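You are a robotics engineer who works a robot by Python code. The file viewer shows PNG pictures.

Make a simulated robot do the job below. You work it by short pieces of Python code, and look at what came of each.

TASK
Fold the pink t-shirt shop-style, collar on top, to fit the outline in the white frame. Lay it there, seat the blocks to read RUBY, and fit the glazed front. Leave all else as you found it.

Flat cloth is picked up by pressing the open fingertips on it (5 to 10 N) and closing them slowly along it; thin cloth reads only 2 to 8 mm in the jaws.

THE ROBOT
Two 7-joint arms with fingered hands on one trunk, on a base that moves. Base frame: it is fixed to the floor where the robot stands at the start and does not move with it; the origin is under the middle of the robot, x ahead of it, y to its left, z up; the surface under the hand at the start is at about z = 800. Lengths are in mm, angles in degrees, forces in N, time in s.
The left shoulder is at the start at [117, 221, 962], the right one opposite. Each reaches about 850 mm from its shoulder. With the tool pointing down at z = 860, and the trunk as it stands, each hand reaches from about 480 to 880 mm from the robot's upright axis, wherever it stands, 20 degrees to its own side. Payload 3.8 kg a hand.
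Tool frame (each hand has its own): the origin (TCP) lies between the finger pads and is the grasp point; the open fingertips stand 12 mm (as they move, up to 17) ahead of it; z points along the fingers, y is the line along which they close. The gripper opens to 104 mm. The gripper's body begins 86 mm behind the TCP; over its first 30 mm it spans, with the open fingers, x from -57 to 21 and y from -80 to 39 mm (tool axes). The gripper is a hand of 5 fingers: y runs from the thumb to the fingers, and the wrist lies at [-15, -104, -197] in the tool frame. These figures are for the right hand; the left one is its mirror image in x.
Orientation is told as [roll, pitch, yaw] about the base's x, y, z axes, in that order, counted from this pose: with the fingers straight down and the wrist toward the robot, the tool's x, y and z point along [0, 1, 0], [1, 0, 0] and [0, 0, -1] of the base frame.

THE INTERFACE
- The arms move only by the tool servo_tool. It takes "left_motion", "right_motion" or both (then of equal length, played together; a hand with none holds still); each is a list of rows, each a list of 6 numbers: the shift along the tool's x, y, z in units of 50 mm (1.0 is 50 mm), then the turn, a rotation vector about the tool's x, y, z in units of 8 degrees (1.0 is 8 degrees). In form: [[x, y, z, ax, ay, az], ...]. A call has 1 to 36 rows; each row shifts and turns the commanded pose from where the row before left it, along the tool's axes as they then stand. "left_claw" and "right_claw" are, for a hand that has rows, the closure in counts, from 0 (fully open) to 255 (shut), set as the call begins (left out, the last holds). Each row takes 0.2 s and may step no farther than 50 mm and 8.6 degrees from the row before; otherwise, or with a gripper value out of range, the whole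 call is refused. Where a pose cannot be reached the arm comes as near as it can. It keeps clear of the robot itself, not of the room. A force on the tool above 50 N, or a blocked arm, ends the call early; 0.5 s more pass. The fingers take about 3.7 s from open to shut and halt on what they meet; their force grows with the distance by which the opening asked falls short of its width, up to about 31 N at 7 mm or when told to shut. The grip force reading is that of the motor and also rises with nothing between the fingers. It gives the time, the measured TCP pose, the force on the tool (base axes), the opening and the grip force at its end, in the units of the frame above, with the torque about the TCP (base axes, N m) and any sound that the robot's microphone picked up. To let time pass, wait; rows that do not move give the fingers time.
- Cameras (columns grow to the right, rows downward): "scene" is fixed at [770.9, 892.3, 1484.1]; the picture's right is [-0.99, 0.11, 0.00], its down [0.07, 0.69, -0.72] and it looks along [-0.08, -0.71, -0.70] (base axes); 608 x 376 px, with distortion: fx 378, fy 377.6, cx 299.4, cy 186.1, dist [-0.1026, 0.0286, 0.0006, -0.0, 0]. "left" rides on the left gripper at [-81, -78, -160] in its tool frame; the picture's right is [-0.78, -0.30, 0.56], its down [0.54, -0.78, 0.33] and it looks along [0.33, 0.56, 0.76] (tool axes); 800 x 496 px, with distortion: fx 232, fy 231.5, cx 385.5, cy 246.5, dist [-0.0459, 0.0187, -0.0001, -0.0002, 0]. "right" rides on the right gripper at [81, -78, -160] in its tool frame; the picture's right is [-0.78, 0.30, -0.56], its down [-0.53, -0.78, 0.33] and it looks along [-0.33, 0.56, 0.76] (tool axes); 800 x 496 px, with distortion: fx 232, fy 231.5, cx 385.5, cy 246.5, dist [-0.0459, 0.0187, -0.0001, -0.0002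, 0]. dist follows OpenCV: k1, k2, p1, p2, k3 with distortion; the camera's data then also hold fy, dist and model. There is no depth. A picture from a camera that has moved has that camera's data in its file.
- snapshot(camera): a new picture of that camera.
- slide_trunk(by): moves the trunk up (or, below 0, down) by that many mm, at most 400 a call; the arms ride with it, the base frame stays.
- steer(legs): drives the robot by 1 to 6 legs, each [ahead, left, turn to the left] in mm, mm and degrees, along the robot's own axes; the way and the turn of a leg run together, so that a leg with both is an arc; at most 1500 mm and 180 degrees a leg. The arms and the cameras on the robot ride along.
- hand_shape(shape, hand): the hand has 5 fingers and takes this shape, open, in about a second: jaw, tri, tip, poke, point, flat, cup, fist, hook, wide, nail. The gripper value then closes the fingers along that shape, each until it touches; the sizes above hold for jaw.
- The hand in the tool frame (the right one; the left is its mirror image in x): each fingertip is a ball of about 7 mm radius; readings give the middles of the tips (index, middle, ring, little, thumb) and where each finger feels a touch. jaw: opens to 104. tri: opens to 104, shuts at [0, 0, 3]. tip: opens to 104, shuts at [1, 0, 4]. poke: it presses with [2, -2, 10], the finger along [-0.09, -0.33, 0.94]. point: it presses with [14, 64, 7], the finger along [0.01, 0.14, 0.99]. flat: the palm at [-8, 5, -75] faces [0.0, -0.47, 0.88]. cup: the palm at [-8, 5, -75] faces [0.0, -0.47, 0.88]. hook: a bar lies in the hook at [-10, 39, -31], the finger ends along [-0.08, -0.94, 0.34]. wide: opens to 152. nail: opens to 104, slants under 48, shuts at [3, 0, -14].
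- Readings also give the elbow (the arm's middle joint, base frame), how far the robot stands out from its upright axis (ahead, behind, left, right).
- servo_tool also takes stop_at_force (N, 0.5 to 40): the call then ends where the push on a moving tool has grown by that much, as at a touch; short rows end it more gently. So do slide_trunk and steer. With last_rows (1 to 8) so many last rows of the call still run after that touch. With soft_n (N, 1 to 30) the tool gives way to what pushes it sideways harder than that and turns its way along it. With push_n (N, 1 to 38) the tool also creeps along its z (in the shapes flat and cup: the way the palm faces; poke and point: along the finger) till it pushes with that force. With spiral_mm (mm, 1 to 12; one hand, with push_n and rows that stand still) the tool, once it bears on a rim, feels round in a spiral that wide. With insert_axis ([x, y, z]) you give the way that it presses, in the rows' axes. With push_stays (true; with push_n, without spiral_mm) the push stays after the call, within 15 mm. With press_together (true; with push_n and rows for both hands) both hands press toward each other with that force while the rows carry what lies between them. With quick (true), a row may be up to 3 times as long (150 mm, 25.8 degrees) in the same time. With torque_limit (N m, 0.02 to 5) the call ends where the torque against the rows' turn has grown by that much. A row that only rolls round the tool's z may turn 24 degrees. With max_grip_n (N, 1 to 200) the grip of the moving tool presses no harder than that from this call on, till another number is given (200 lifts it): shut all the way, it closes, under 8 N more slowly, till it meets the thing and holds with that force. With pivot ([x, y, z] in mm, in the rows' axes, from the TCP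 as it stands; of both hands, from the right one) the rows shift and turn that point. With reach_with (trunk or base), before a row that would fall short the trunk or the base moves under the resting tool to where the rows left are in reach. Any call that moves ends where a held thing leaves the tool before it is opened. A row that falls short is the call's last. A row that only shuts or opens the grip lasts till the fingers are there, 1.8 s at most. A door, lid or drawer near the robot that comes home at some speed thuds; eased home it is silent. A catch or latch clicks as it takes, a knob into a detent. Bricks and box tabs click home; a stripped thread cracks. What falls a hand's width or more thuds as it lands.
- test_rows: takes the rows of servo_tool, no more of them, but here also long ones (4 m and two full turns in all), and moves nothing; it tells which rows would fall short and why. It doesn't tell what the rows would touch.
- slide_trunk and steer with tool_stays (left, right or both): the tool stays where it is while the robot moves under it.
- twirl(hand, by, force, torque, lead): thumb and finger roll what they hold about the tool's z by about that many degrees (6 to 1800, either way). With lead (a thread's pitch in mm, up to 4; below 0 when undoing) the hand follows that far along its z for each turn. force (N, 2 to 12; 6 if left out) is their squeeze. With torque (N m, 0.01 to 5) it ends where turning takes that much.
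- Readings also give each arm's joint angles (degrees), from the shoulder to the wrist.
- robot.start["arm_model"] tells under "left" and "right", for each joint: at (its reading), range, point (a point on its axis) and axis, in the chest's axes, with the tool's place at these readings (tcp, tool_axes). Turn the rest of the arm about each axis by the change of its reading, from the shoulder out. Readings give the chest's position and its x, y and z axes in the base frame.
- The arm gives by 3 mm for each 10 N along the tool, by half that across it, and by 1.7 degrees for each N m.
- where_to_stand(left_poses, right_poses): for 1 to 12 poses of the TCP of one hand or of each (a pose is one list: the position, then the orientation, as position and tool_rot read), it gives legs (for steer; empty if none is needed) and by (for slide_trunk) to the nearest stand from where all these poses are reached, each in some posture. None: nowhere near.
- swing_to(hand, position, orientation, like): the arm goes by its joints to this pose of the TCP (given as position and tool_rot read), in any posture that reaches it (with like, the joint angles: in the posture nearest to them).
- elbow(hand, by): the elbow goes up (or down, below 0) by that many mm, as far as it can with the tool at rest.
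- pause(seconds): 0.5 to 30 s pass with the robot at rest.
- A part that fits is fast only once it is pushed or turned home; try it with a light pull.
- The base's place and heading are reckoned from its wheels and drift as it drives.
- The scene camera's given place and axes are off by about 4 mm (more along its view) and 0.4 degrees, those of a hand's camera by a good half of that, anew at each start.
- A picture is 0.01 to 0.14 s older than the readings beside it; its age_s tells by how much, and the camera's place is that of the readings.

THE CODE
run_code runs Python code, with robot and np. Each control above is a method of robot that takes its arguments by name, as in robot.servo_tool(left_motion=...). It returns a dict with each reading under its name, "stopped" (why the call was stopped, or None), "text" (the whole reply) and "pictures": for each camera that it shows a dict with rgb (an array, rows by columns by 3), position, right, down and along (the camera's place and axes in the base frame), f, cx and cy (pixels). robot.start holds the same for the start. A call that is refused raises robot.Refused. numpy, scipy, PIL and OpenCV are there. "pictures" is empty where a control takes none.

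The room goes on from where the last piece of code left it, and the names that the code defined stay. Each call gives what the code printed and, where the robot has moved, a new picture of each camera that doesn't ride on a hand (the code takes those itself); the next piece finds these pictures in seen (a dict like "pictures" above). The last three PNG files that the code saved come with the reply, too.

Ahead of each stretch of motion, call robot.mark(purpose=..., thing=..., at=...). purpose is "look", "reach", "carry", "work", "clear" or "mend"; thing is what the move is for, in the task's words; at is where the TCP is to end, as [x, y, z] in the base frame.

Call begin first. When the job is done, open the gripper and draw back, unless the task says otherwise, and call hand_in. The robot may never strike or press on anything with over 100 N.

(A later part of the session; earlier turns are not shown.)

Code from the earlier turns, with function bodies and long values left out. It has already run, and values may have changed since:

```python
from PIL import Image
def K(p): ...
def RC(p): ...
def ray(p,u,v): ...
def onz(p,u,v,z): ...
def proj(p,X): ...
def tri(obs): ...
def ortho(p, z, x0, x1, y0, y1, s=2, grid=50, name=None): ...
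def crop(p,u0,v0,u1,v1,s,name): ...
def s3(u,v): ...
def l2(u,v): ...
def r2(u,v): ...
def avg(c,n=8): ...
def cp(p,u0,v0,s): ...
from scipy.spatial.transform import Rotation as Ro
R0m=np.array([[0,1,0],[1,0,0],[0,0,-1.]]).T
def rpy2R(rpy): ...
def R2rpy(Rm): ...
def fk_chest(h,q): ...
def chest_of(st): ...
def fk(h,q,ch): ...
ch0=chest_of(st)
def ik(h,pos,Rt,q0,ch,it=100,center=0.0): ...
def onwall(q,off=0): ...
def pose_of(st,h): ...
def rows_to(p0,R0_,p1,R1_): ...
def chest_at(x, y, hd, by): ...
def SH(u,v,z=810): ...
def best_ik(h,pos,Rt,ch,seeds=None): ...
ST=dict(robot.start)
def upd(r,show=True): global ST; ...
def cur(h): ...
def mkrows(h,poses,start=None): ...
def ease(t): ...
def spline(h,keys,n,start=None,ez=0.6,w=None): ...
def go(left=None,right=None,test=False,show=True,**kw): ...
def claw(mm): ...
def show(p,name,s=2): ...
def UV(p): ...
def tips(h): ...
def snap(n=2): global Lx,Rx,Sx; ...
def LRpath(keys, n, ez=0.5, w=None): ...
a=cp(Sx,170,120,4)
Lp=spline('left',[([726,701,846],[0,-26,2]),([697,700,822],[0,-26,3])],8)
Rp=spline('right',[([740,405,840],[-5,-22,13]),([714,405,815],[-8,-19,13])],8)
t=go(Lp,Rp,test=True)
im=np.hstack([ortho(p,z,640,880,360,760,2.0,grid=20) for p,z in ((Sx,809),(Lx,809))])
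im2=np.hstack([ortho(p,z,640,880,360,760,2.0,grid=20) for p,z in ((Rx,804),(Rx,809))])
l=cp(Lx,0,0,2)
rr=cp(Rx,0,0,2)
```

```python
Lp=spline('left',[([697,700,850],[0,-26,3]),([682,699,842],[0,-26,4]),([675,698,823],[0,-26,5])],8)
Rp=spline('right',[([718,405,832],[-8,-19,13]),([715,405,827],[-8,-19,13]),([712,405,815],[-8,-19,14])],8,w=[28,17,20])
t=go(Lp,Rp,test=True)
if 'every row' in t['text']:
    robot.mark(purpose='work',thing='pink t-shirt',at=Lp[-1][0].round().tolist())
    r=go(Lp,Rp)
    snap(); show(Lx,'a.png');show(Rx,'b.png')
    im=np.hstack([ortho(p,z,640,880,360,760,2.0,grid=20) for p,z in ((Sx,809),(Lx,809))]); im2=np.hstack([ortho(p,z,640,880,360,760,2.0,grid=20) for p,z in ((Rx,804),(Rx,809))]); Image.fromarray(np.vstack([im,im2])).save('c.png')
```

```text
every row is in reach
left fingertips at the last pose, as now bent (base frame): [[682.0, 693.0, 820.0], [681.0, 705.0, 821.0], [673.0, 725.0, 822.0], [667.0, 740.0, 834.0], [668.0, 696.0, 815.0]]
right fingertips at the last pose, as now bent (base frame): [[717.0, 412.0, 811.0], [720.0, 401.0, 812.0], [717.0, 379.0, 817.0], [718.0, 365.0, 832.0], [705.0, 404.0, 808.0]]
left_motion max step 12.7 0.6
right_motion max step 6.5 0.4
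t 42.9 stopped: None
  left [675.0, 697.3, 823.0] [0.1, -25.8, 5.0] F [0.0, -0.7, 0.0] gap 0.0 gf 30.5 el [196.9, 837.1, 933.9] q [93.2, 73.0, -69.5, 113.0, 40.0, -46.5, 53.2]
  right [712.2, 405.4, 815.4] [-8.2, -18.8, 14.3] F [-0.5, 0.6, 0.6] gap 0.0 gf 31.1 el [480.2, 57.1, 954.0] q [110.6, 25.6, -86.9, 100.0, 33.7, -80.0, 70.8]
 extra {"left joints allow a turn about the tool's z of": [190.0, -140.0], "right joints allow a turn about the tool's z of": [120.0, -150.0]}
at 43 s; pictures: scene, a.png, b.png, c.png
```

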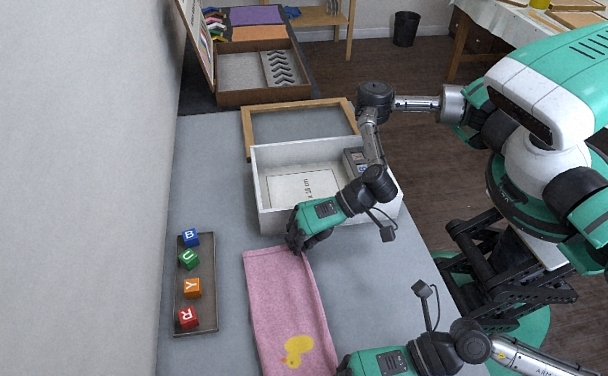

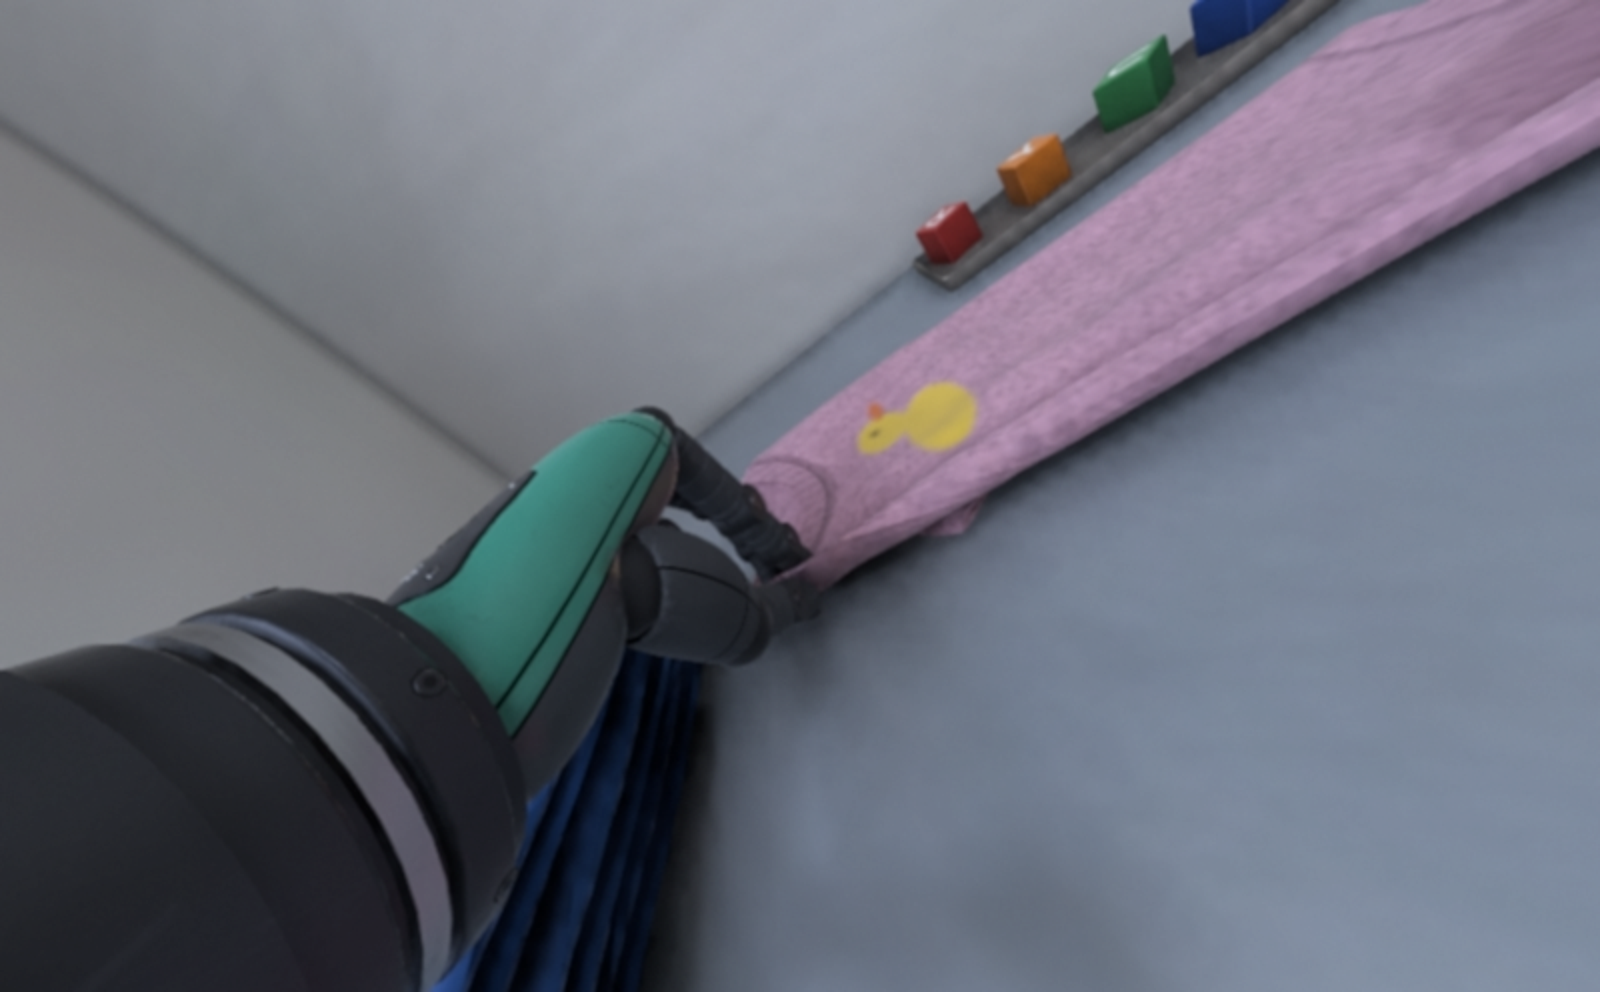

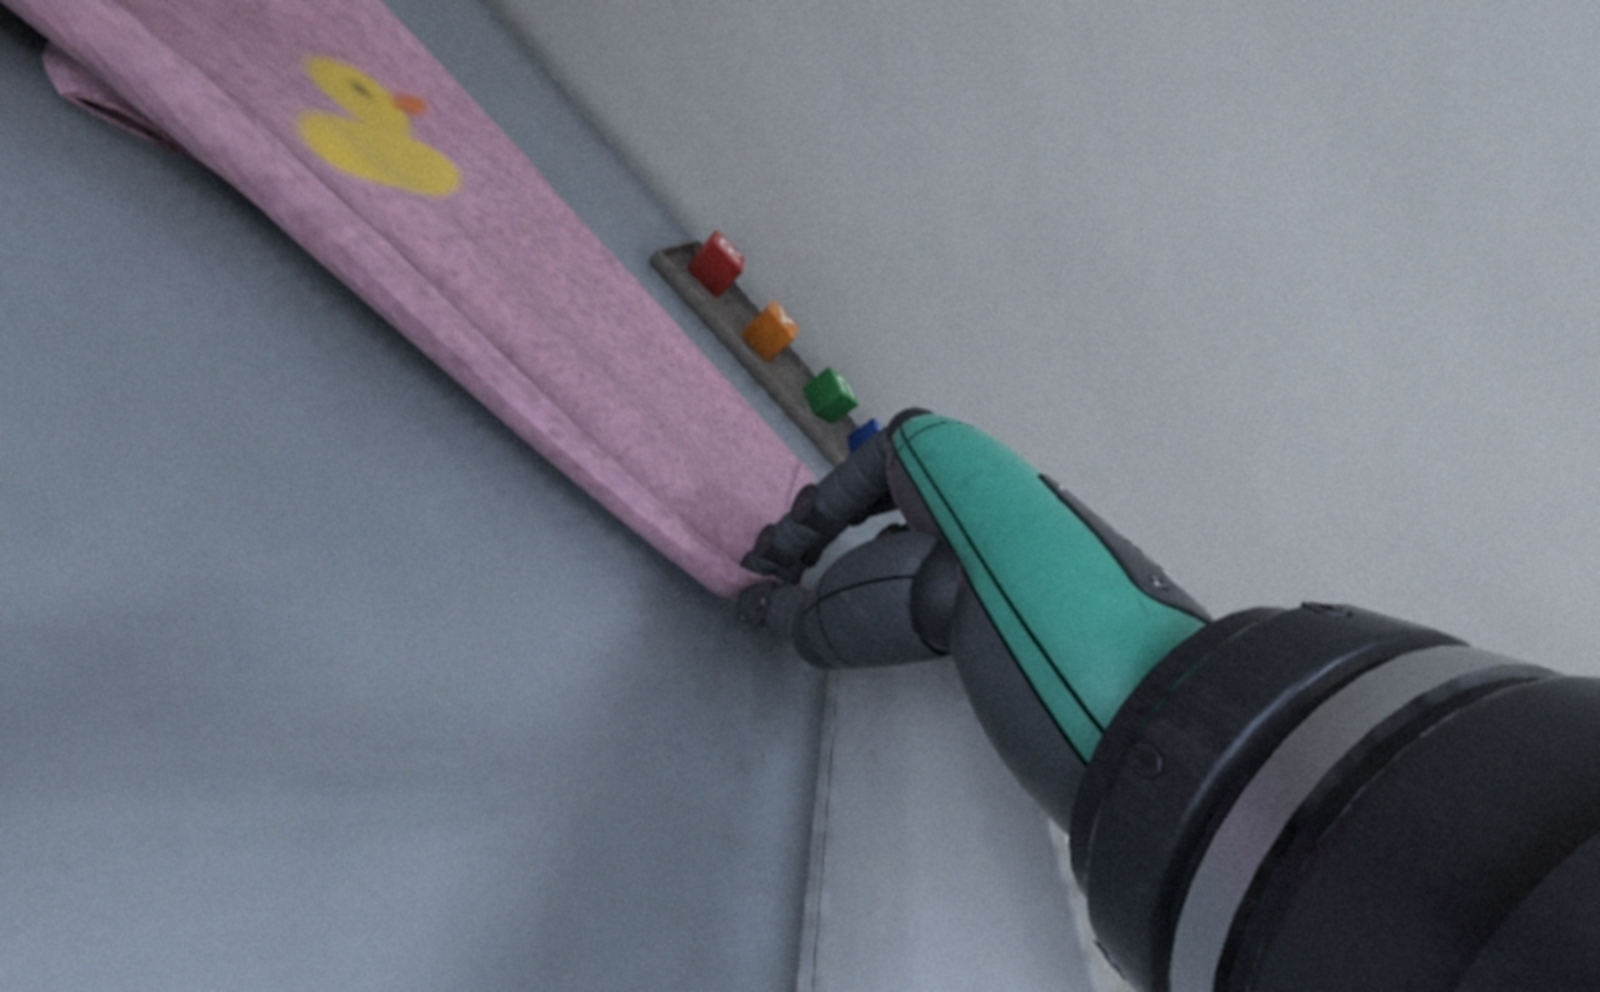

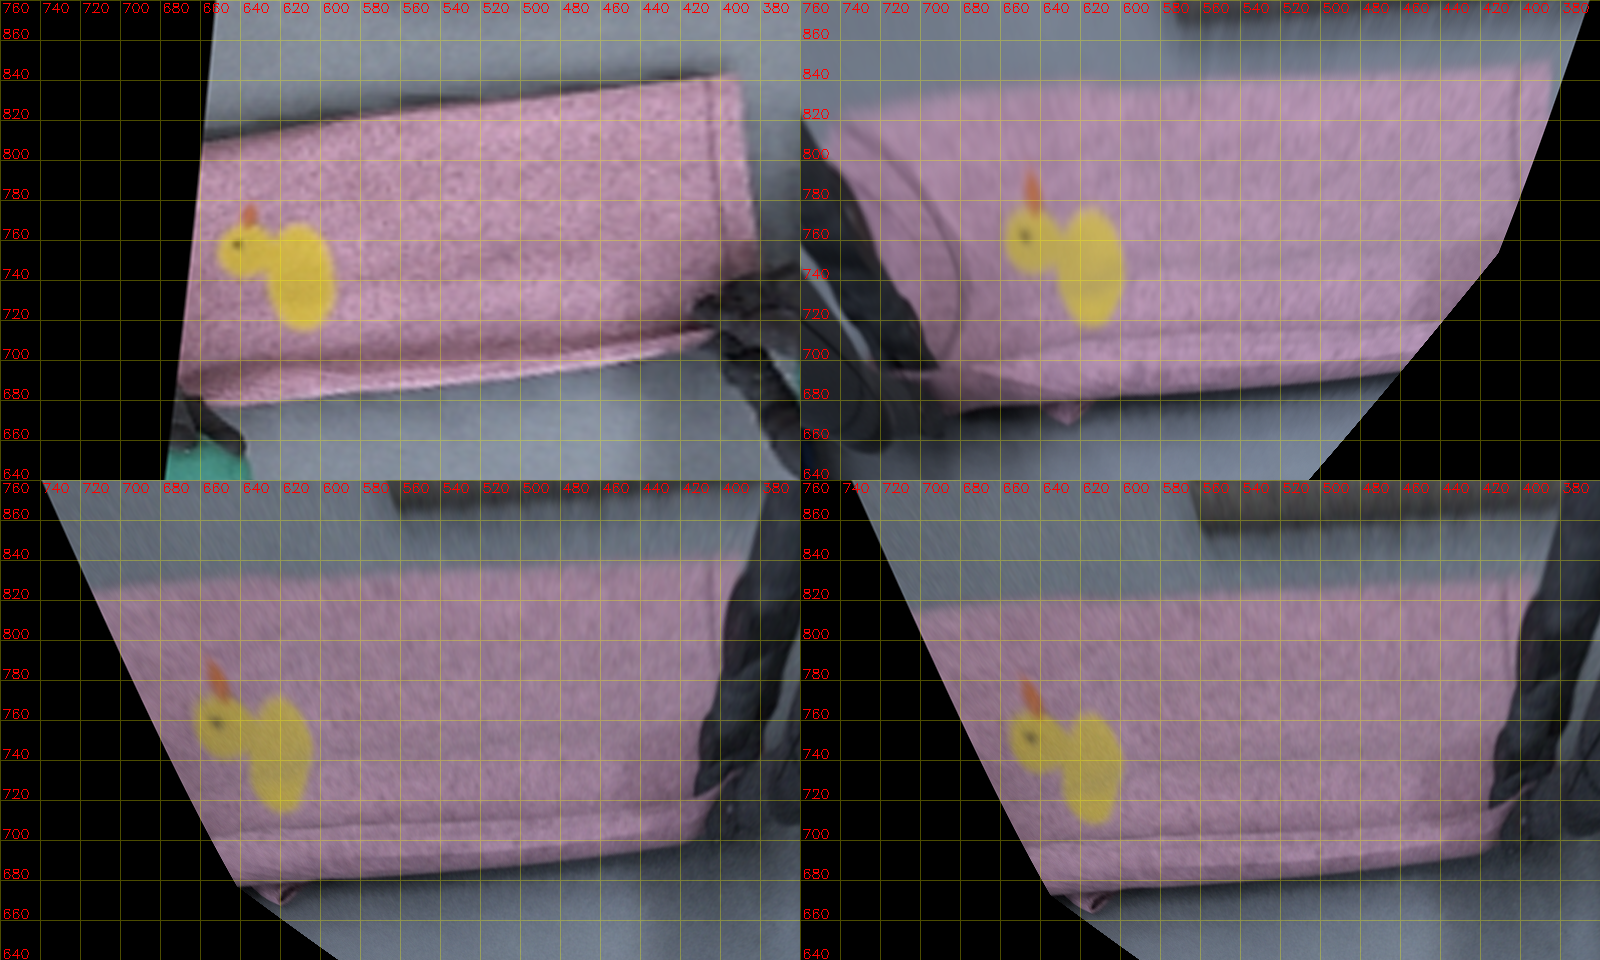

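```python
l0,Rl=cur('left'); r0,Rr=cur('right')
Lp=[(l0+[-1,0,1],Rl),(l0+[-3,0,3],Rl),(l0+[-6,0,5],Rl),(l0+[-9,0,8],Rl)]
Rp=[(r0+[-1,0,1],Rr),(r0+[-3,0,3],Rr),(r0+[-6,0,5],Rr),(r0+[-9,0,8],Rr)]
Lp+=spline('left',[(l0+[-20,-3,45],[0,-22,6]),([672,680,925],[0,-3,28])],10,start=Lp[-1],w=[1,2])
Rp+=spline('right',[(r0+[-20,3,55],[-8,-17,16]),([690,385,935],[0,0,58])],10,start=Rp[-1],w=[1,2.4])
t=go(Lp,Rp,test=True)
if 'every row' in t['text']:
    robot.mark(purpose='clear',thing='pink t-shirt',at=Lp[-1][0].round().tolist())
    r=go(Lp,Rp,left_claw=claw(55),right_claw=claw(55))
    snap(); show(Lx,'a.png');show(Rx,'b.png')
    im=np.hstack([ortho(p,z,640,880,360,760,2.0,grid=20) for p,z in ((Sx,809),(Lx,810))]); im2=np.hstack([ortho(p,z,640,880,360,760,2.0,grid=20) for p,z in ((Rx,804),(Rx,809))]); Image.fromarray(np.vstack([im,im2])).save('c.png')
```

```text
every row is in reach
left fingertips at the last pose, as now bent (base frame): [[679.0, 678.0, 920.0], [673.0, 689.0, 921.0], [659.0, 704.0, 924.0], [652.0, 719.0, 937.0], [664.0, 675.0, 920.0]]
right fingertips at the last pose, as now bent (base frame): [[687.0, 392.0, 929.0], [697.0, 386.0, 929.0], [712.0, 370.0, 933.0], [727.0, 364.0, 946.0], [684.0, 378.0, 930.0]]
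left_motion max step 12.4 5.6
right_motion max step 16.7 8.6
t 46.4 stopped: None
  left [671.7, 680.9, 925.7] [0.0, -3.1, 28.3] F [0.1, -0.2, -0.2] gap 55.4 gf 0.1 el [303.1, 787.8, 978.9] q [113.9, 50.2, -66.5, 93.1, 57.2, -93.4, 54.6]
  right [689.3, 384.1, 934.5] [-0.2, -0.3, 58.0] F [-0.1, 0.0, 0.1] gap 55.4 gf 0.1 el [475.0, 42.0, 992.0] q [116.1, 28.0, -66.7, 80.0, 87.1, -78.0, 2.5]
 extra {"left joints allow a turn about the tool's z of": [120.0, -100.0], "right joints allow a turn about the tool's z of": [130.0, -60.0]}
at 46 s; pictures: scene, a.png, b.png, c.png
```

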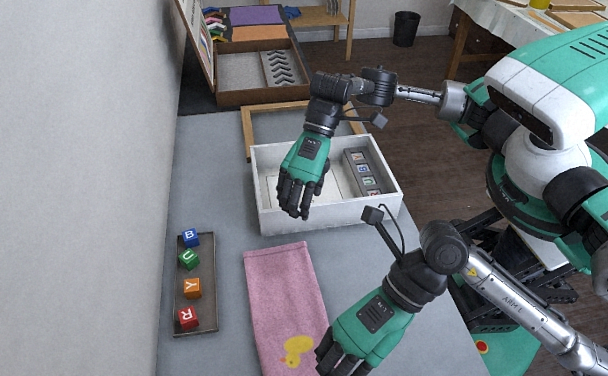

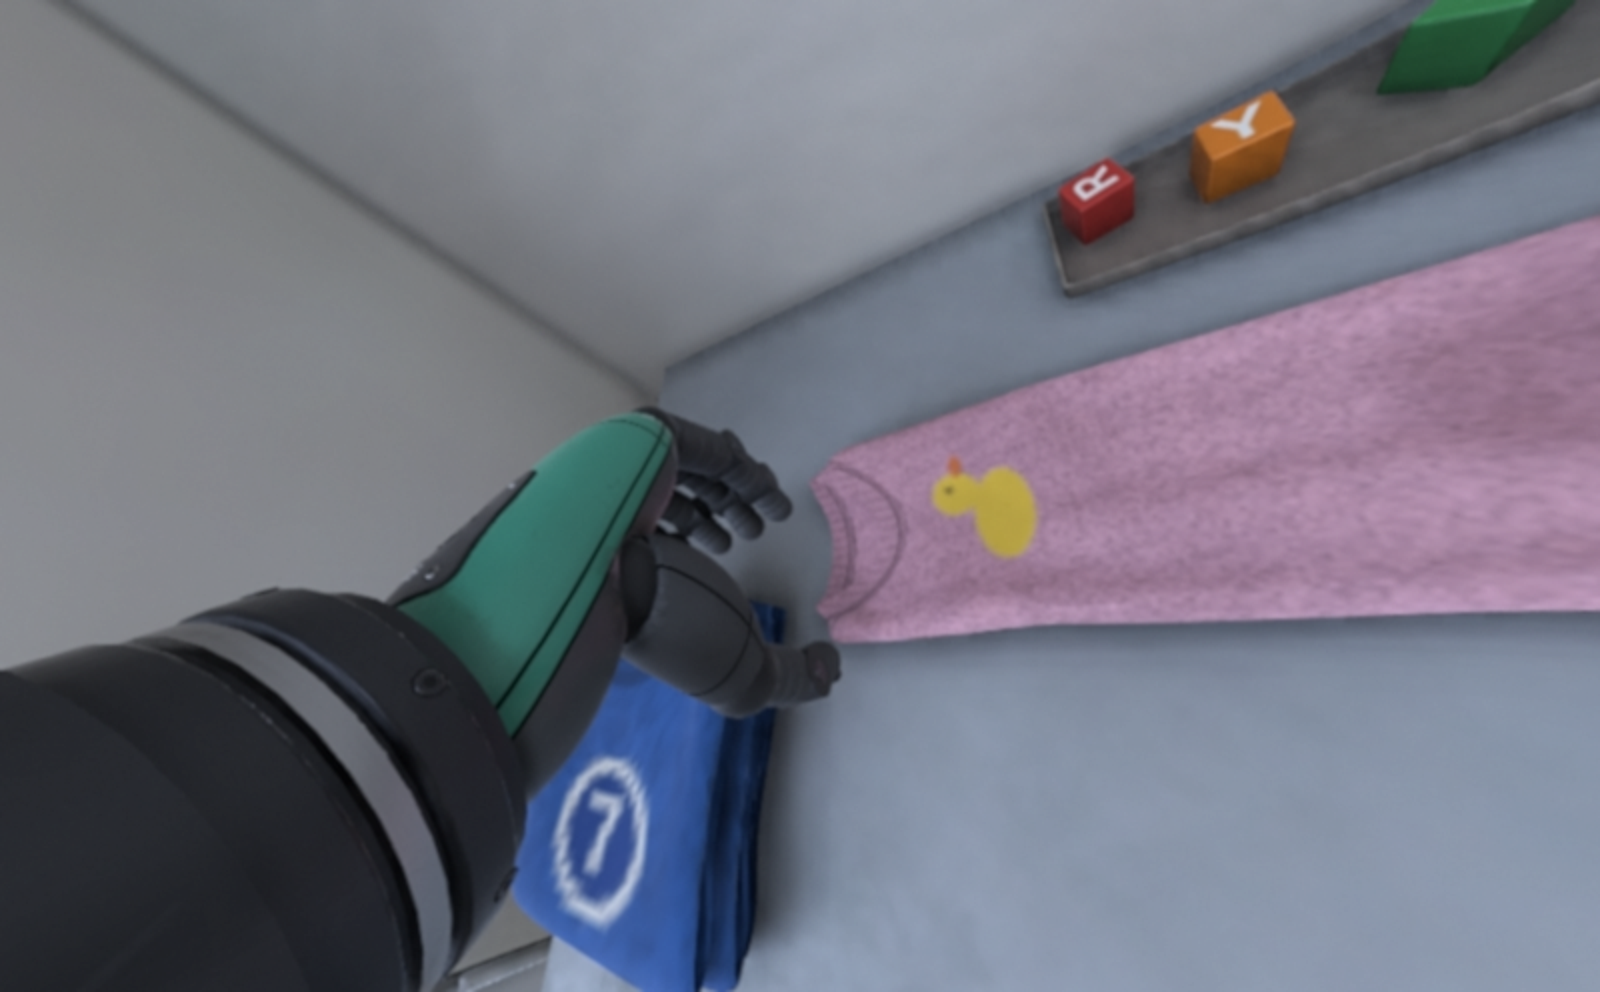

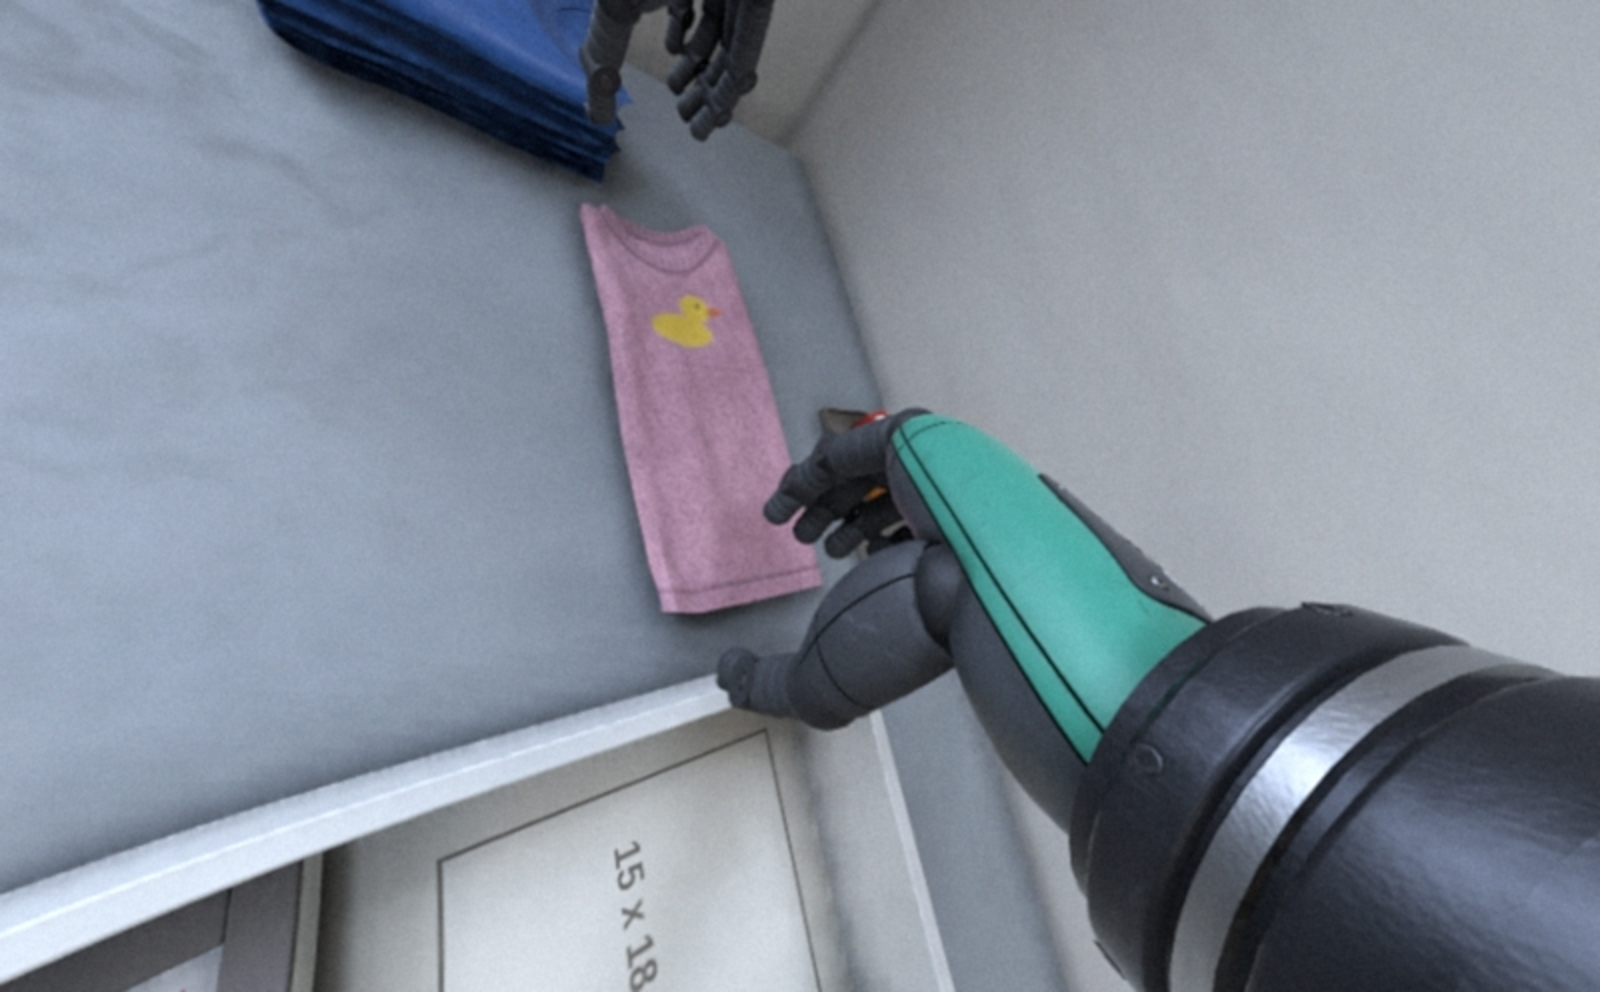

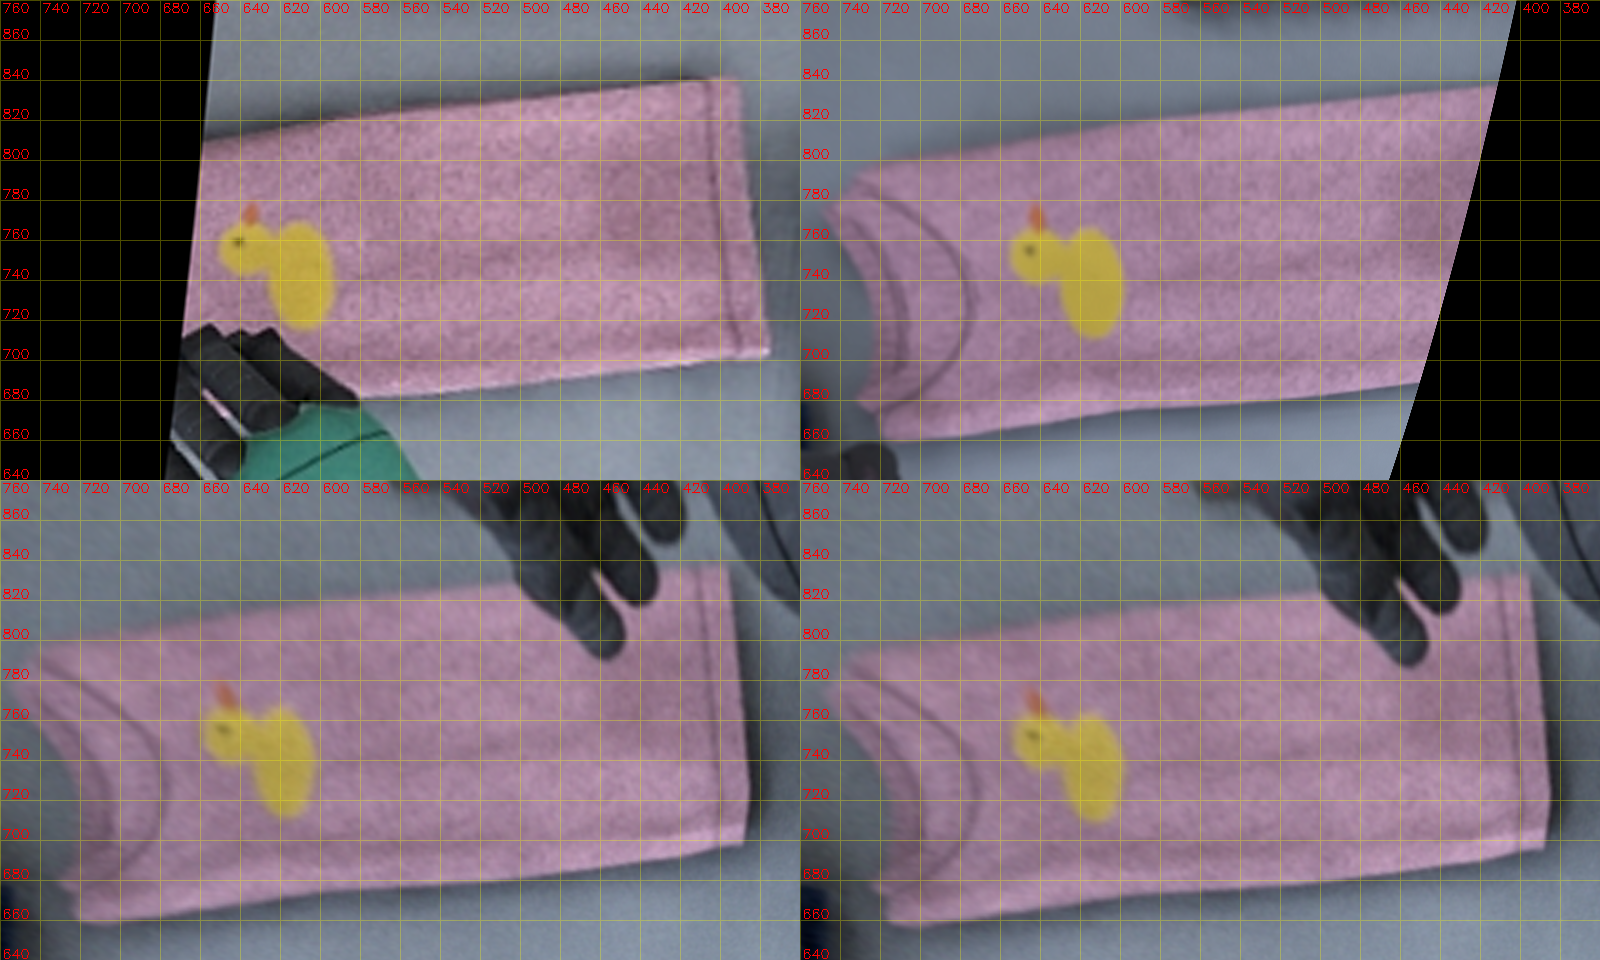

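```python
def chest_base(x,y,hd):
    Rz=Ro.from_euler('z',hd,degrees=True).as_matrix(); return Rz@np.array([80,0,976.])+[x,y,0],Rz@ch0[1]
def pair(c,ang,z,pitch=0,half=48,yl=-25,yr=25,rl=-12,rr=7):
    # c: middle of the pinch line, ang: direction toward the collar
    n=np.array([-np.sin(np.radians(ang)),np.cos(np.radians(ang))])
    Rb=Ro.from_euler('z',ang,degrees=True)*Ro.from_euler('y',pitch,degrees=True)
    RL=(Rb*Ro.from_euler('xyz',[rl,0,yl],degrees=True)).as_matrix()@R0m
    RR=(Rb*Ro.from_euler('xyz',[rr,0,yr],degrees=True)).as_matrix()@R0m
    return (np.r_[np.array(c)+half*n,z+3],RL),(np.r_[np.array(c)-half*n,z-3],RR)
CAM={'left':np.array([-81,-78,-160.]),'right':np.array([81,-78,-160.])}
def chk(ch,prs,q=None):
    q=q or {h:ST[h+'_joint angles'] for h in('left','right')}
    for pr in prs:
        cams=[]
        for h,(p,Rm) in zip(('left','right'),pr):
            qq,ep,er,el=ik(h,p,Rm,q[h],ch,it=30,center=0.1); q[h]=qq; cams.append(p+Rm@CAM[h])
            print(h,p.round(0),R2rpy(Rm).round(0),'err',round(ep),qq.round(0),'el',el.round(0))
        print('   cam dist',np.linalg.norm(cams[0]-cams[1]).round())
    return q
M=np.array([749,559.])
q=chk(chest_base(200,335,25),[pair(M,96.6,815),pair(M+[-10,-15],90,950),pair(M+[0,-90],60,1060,-15),pair([800,440],28,1075,-22)])
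print('C');q=chk(chest_base(35,220,4),[pair([770,228],4,1075,-22),pair([760,228],4,985,-22),pair([600,217],4,825,-25)],q)
```

```text
left [701. 553. 818.] [-12.   0.  72.] err 0 [ 132.   16. -100.  106.   73.  -99.  138.] el [ 439.  746. 1053.]
right [797. 565. 812.] [  7.   0. 122.] err 0 [106.  19. -68.  54. 110. -90. -58.] el [687. 240. 943.]
   cam dist 66.0
left [691. 544. 953.] [-12.   0.  65.] err 0 [ 147.   17.  -93.  101.   86. -101.  123.] el [ 403.  738. 1123.]
right [787. 544. 947.] [  7.   0. 115.] err 0 [119.  22. -67.  56. 115. -96. -45.] el [ 686.  225. 1008.]
   cam dist 66.0
left [ 707.  493. 1063.] [ -6. -14.  34.] err 0 [ 148.   12.  -80.   94.   76. -100.   89.] el [ 409.  713. 1137.]
right [ 791.  445. 1057.] [  1. -14.  86.] err 0 [114.  46. -44.  87. 104. -88. -13.] el [679. 100. 987.]
   cam dist 66.0
left [ 777.  482. 1078.] [ -2. -20.   1.] err 0 [127.  11. -61.  88.  59. -86.  50.] el [ 452.  728. 1050.]
right [ 823.  398. 1072.] [ -3. -20.  55.] err 0 [113.  58. -44. 104.  84. -81.  15.] el [656.  43. 986.]
   cam dist 66.0
C
left [ 767.  276. 1078.] [ -2. -20. -23.] err 0 [121.  13. -50.  62.  61. -75.  17.] el [ 416.  513. 1021.]
right [ 773.  180. 1072.] [ -3. -20.  31.] err 0 [120.  26. -53.  70.  65. -75.  13.] el [ 442.  -78. 1014.]
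   cam dist 66.0
left [757. 276. 988.] [ -2. -20. -23.] err 0 [109.  21. -54.  79.  57. -70.  24.] el [411. 552. 962.]
right [763. 180. 982.] [ -3. -20.  31.] err 0 [108.  34. -55.  86.  61. -69.  20.] el [ 433. -115.  960.]
   cam dist 66.0
left [597. 265. 828.] [ -1. -23. -23.] err 0 [ 86.  43. -62. 128.  34. -69.  53.] el [336. 643. 869.]
right [603. 169. 822.] [ -4. -23.  31.] err 0 [ 83.  59. -59. 134.  38. -63.  48.] el [ 339. -219.  890.]
   cam dist 66.0
at 46 s; pictures: none, as the robot has not moved
```

```python
def leg_to(x,y,hd):
    x0,y0,h0=ST['robot x, y, heading']; th=np.radians(hd-h0); a=np.radians(h0)+th/2
    d=np.array([x-x0,y-y0]); k=1 if abs(th)<1e-6 else (th/2)/np.sin(th/2)
    return [float(k*(d[0]*np.cos(a)+d[1]*np.sin(a))),float(k*(-d[0]*np.sin(a)+d[1]*np.cos(a))),float(hd-h0)]
lg=leg_to(198,335,25); print(lg)
robot.mark(purpose='reach',thing='pink t-shirt',at=[798,585,935])
r=upd(robot.steer(legs=[lg],tool_stays='left')); print(r['robot x, y, heading'])
snap(); show(Lx,'a.png');show(Rx,'b.png')
im=np.hstack([ortho(p,z,640,880,360,760,2.0,grid=20) for p,z in ((Sx,809),(Lx,810))]); im2=np.hstack([ortho(p,z,640,880,360,760,2.0,grid=20) for p,z in ((Rx,804),(Rx,809))]); Image.fromarray(np.vstack([im,im2])).save('c.png')
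```

```text
[154.79976335005554, -27.021575544832658, 16.7]
t 50.4 stopped: None
  left [671.9, 682.7, 925.2] [-0.1, -3.1, 28.7] F [0.1, -0.3, -0.3] gap 55.4 gf 0.1 el [345.0, 848.0, 982.9] q [114.5, 43.1, -65.4, 114.3, 63.2, -99.8, 66.1]
  right [798.5, 588.1, 934.2] [-0.2, -0.3, 74.8] F [-0.2, 0.1, 0.1] gap 55.4 gf 0.0 el [692.0, 197.1, 995.0] q [117.0, 28.3, -68.0, 80.0, 88.0, -77.3, 2.6]
[201.9, 338.0, 25.3]
at 50 s; pictures: scene, a.png, b.png, c.png
```

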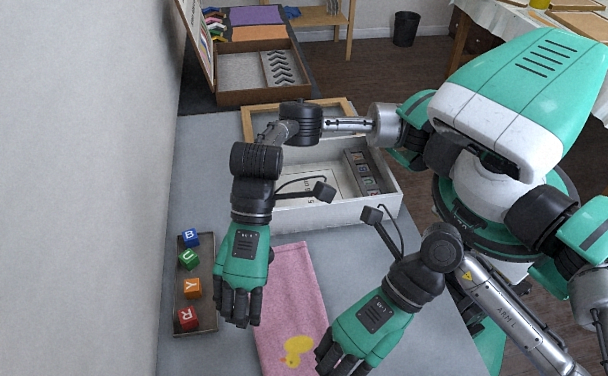

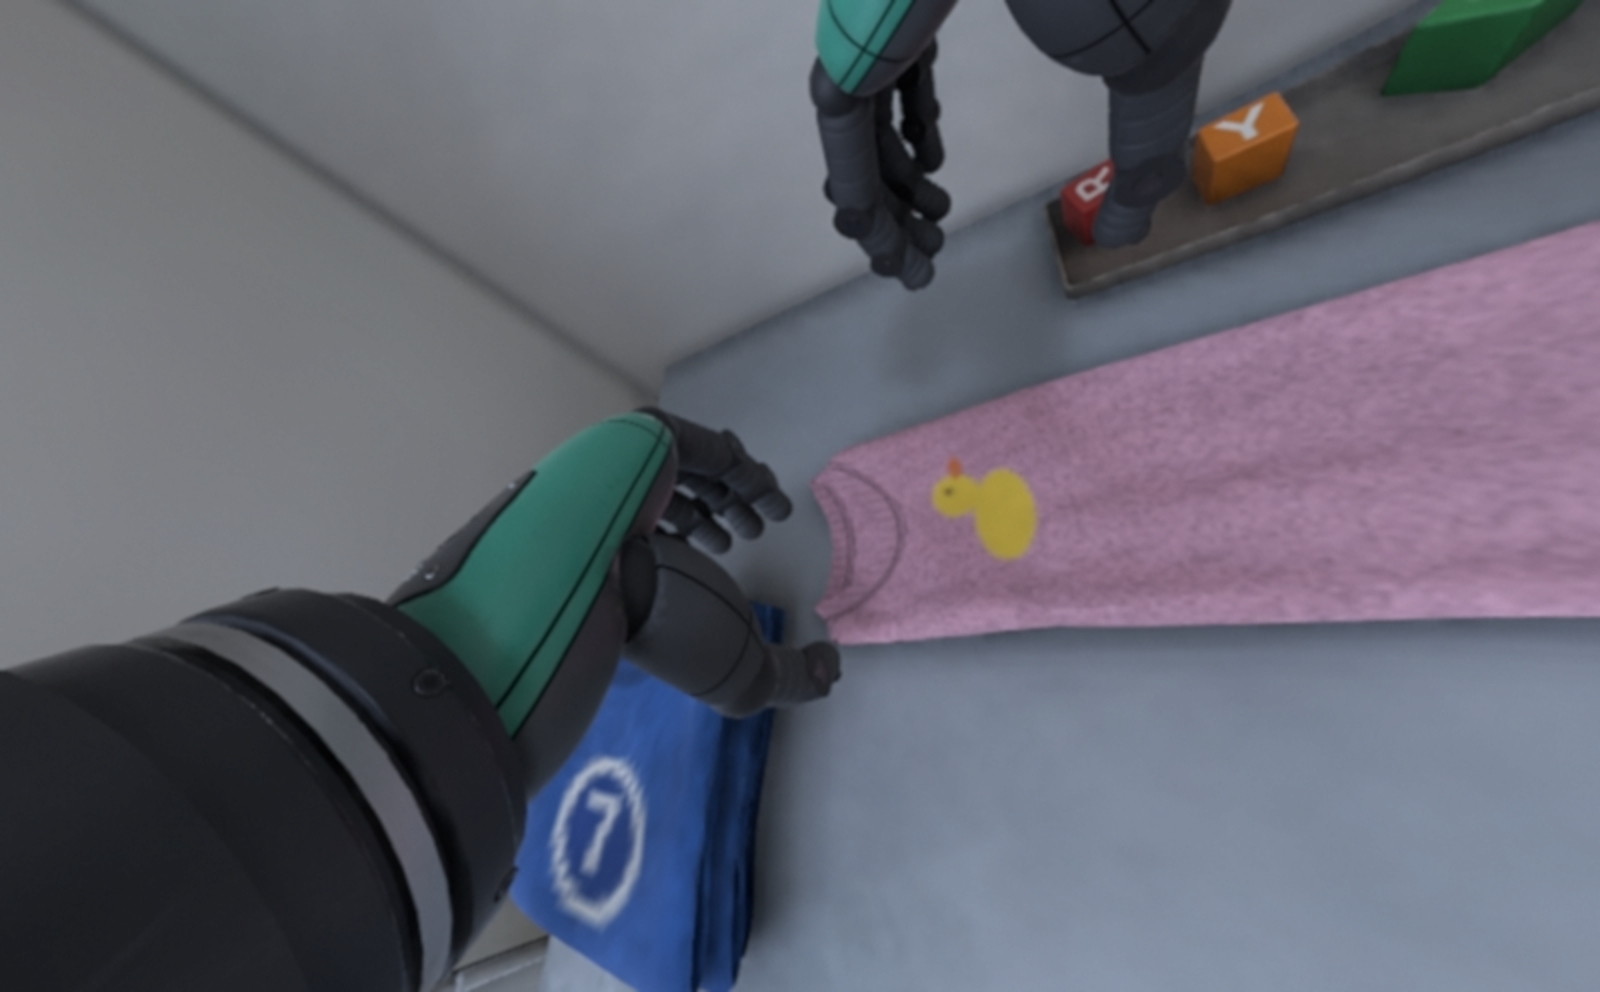

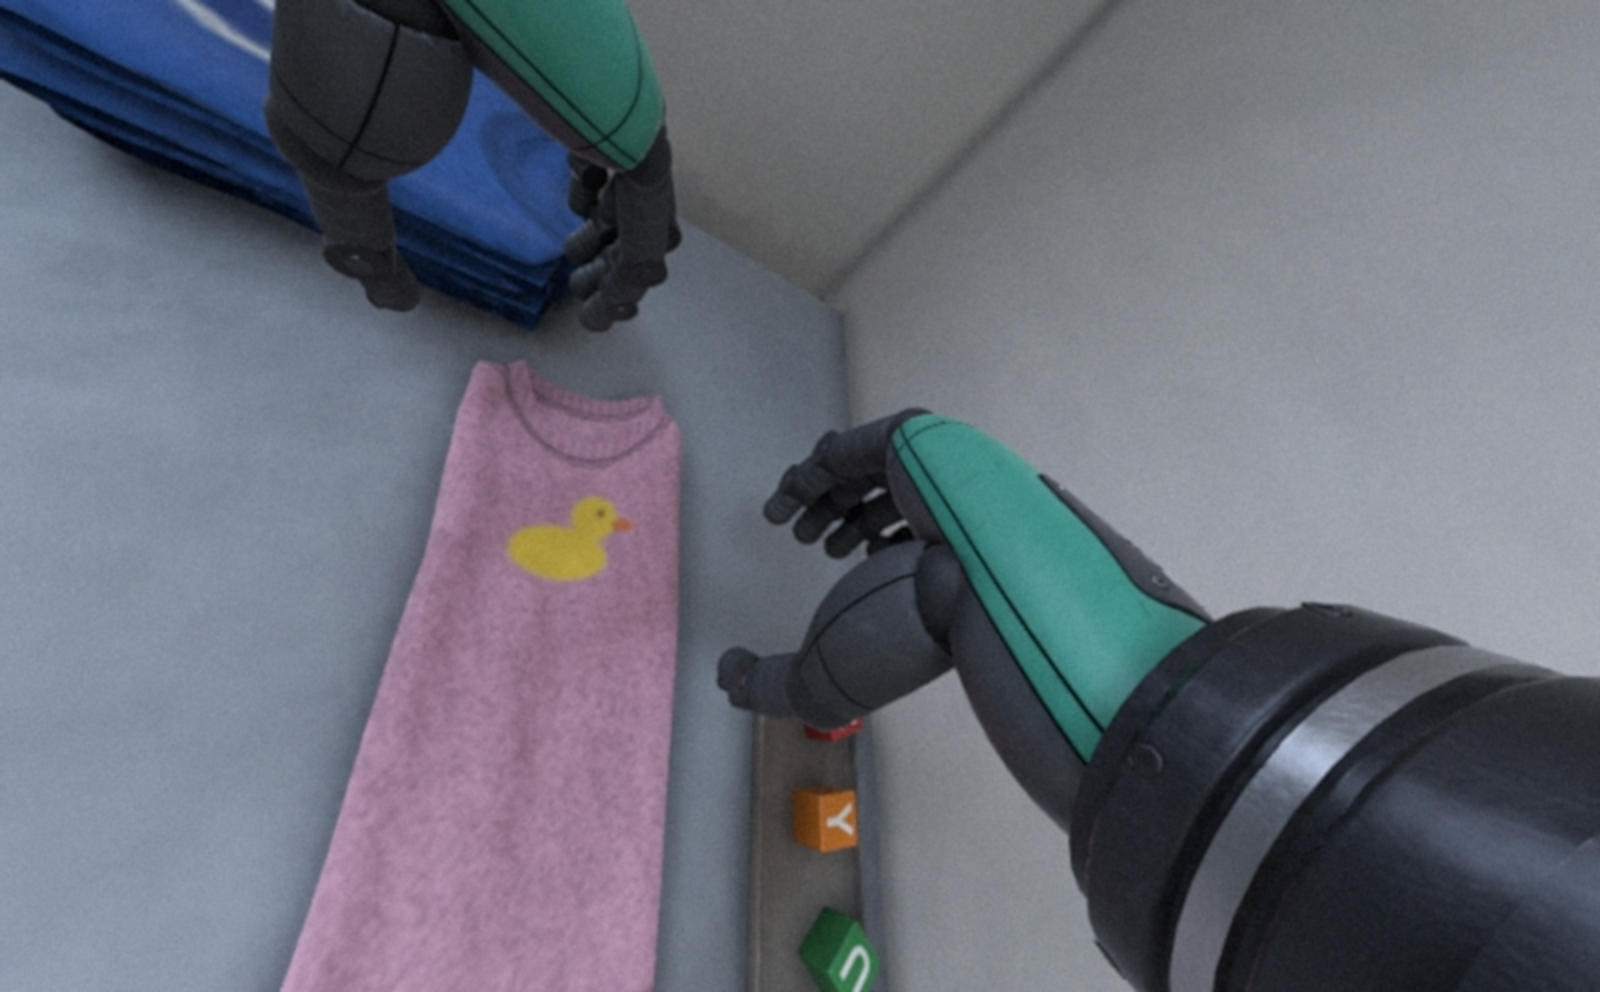

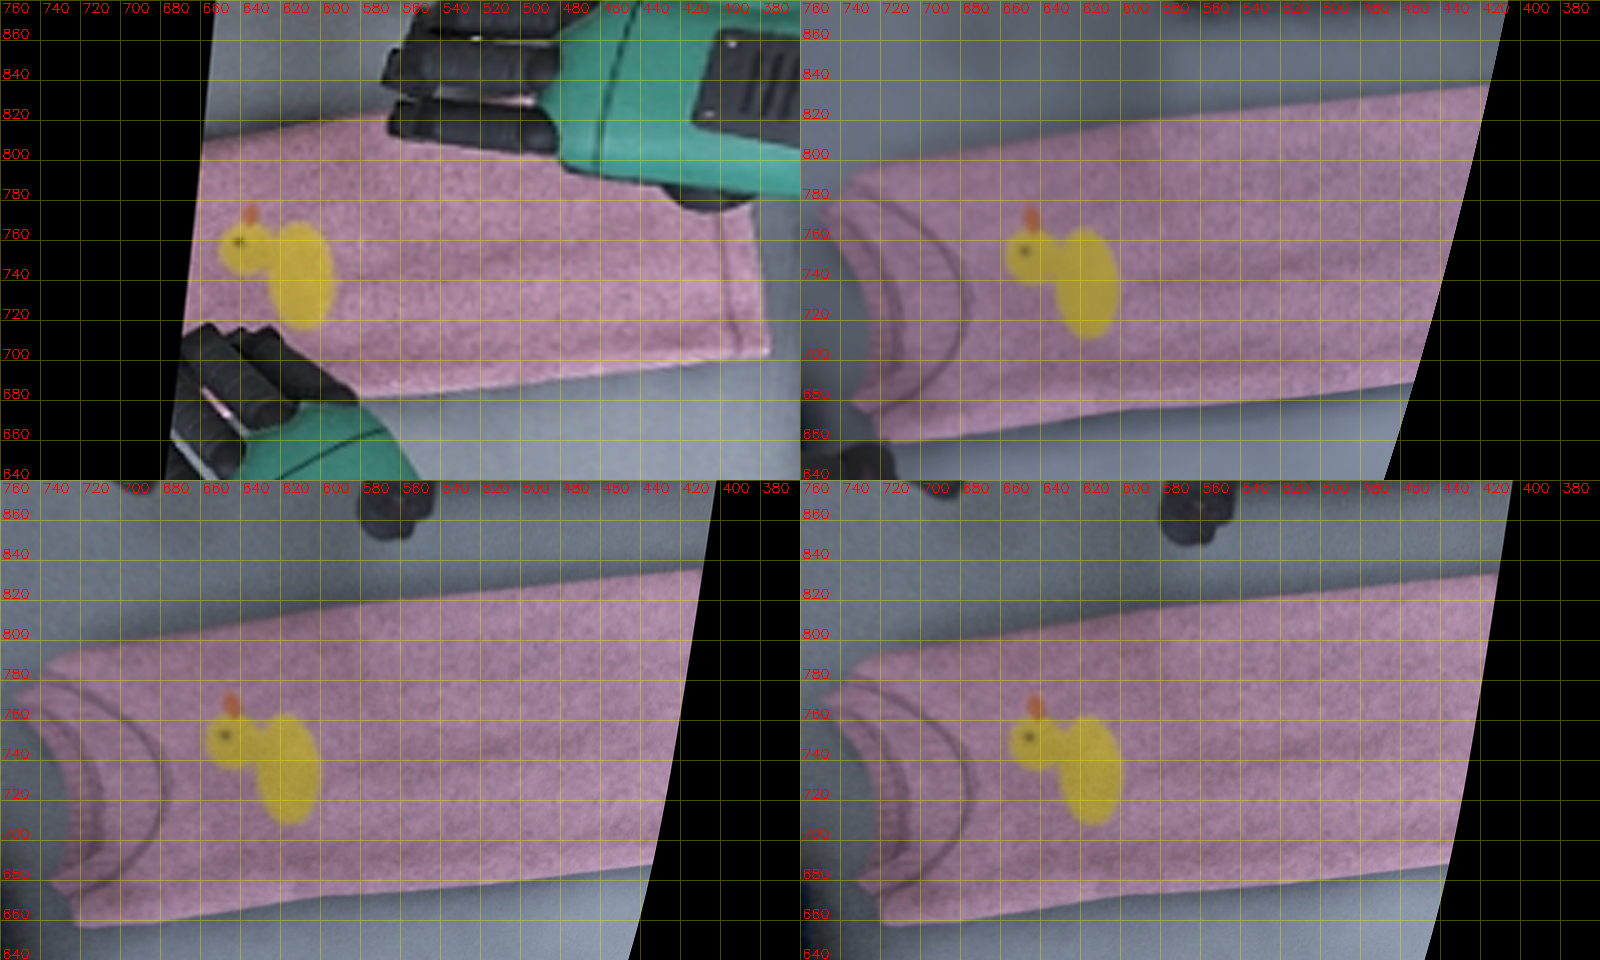

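```python
M=np.array([747.5,561.])
def clear(Lp,Rp):
    out=[]
    for (p,Rl),(q,Rr) in zip(Lp,Rp):
        A=np.array([[-81,-78,-160],[-50,-75,-165],[-15,15,-80],[-6,35,-10],[-10,-45,-60]])@Rl.T+p
        B=np.array([[81,-78,-160],[50,-75,-165],[15,15,-80],[6,35,-10],[10,-45,-60]])@Rr.T+q
        out.append(int(np.linalg.norm(A[:,None]-B[None],axis=2).min()))
    return out
tl,tr=pair(M,96.6,827)
ml,mr=pair(M,96.6,880)
Lp=spline('left',[(np.array([672,610,900.]),rpy2R([-8,-1,46])),tl],13)
Rp=spline('right',[(np.array([805,570,900.]),rpy2R([5,0,108])),tr],13,w=[1,0.9])
print(clear(Lp,Rp))
t=go(Lp,Rp,test=True)
```

```text
[76, 79, 83, 87, 93, 96, 92, 87, 81, 74, 68, 62, 59]
every row is in reach
left fingertips at the last pose, as now bent (base frame): [[717.0, 587.0, 827.0], [701.0, 592.0, 823.0], [685.0, 597.0, 824.0], [670.0, 604.0, 833.0], [689.0, 521.0, 827.0]]
right fingertips at the last pose, as now bent (base frame): [[771.0, 593.0, 821.0], [785.0, 602.0, 819.0], [800.0, 611.0, 820.0], [812.0, 621.0, 831.0], [813.0, 536.0, 821.0]]
left_motion max step 15.9 4.5
right_motion max step 14.7 6.3
at 50 s; pictures: scene
```

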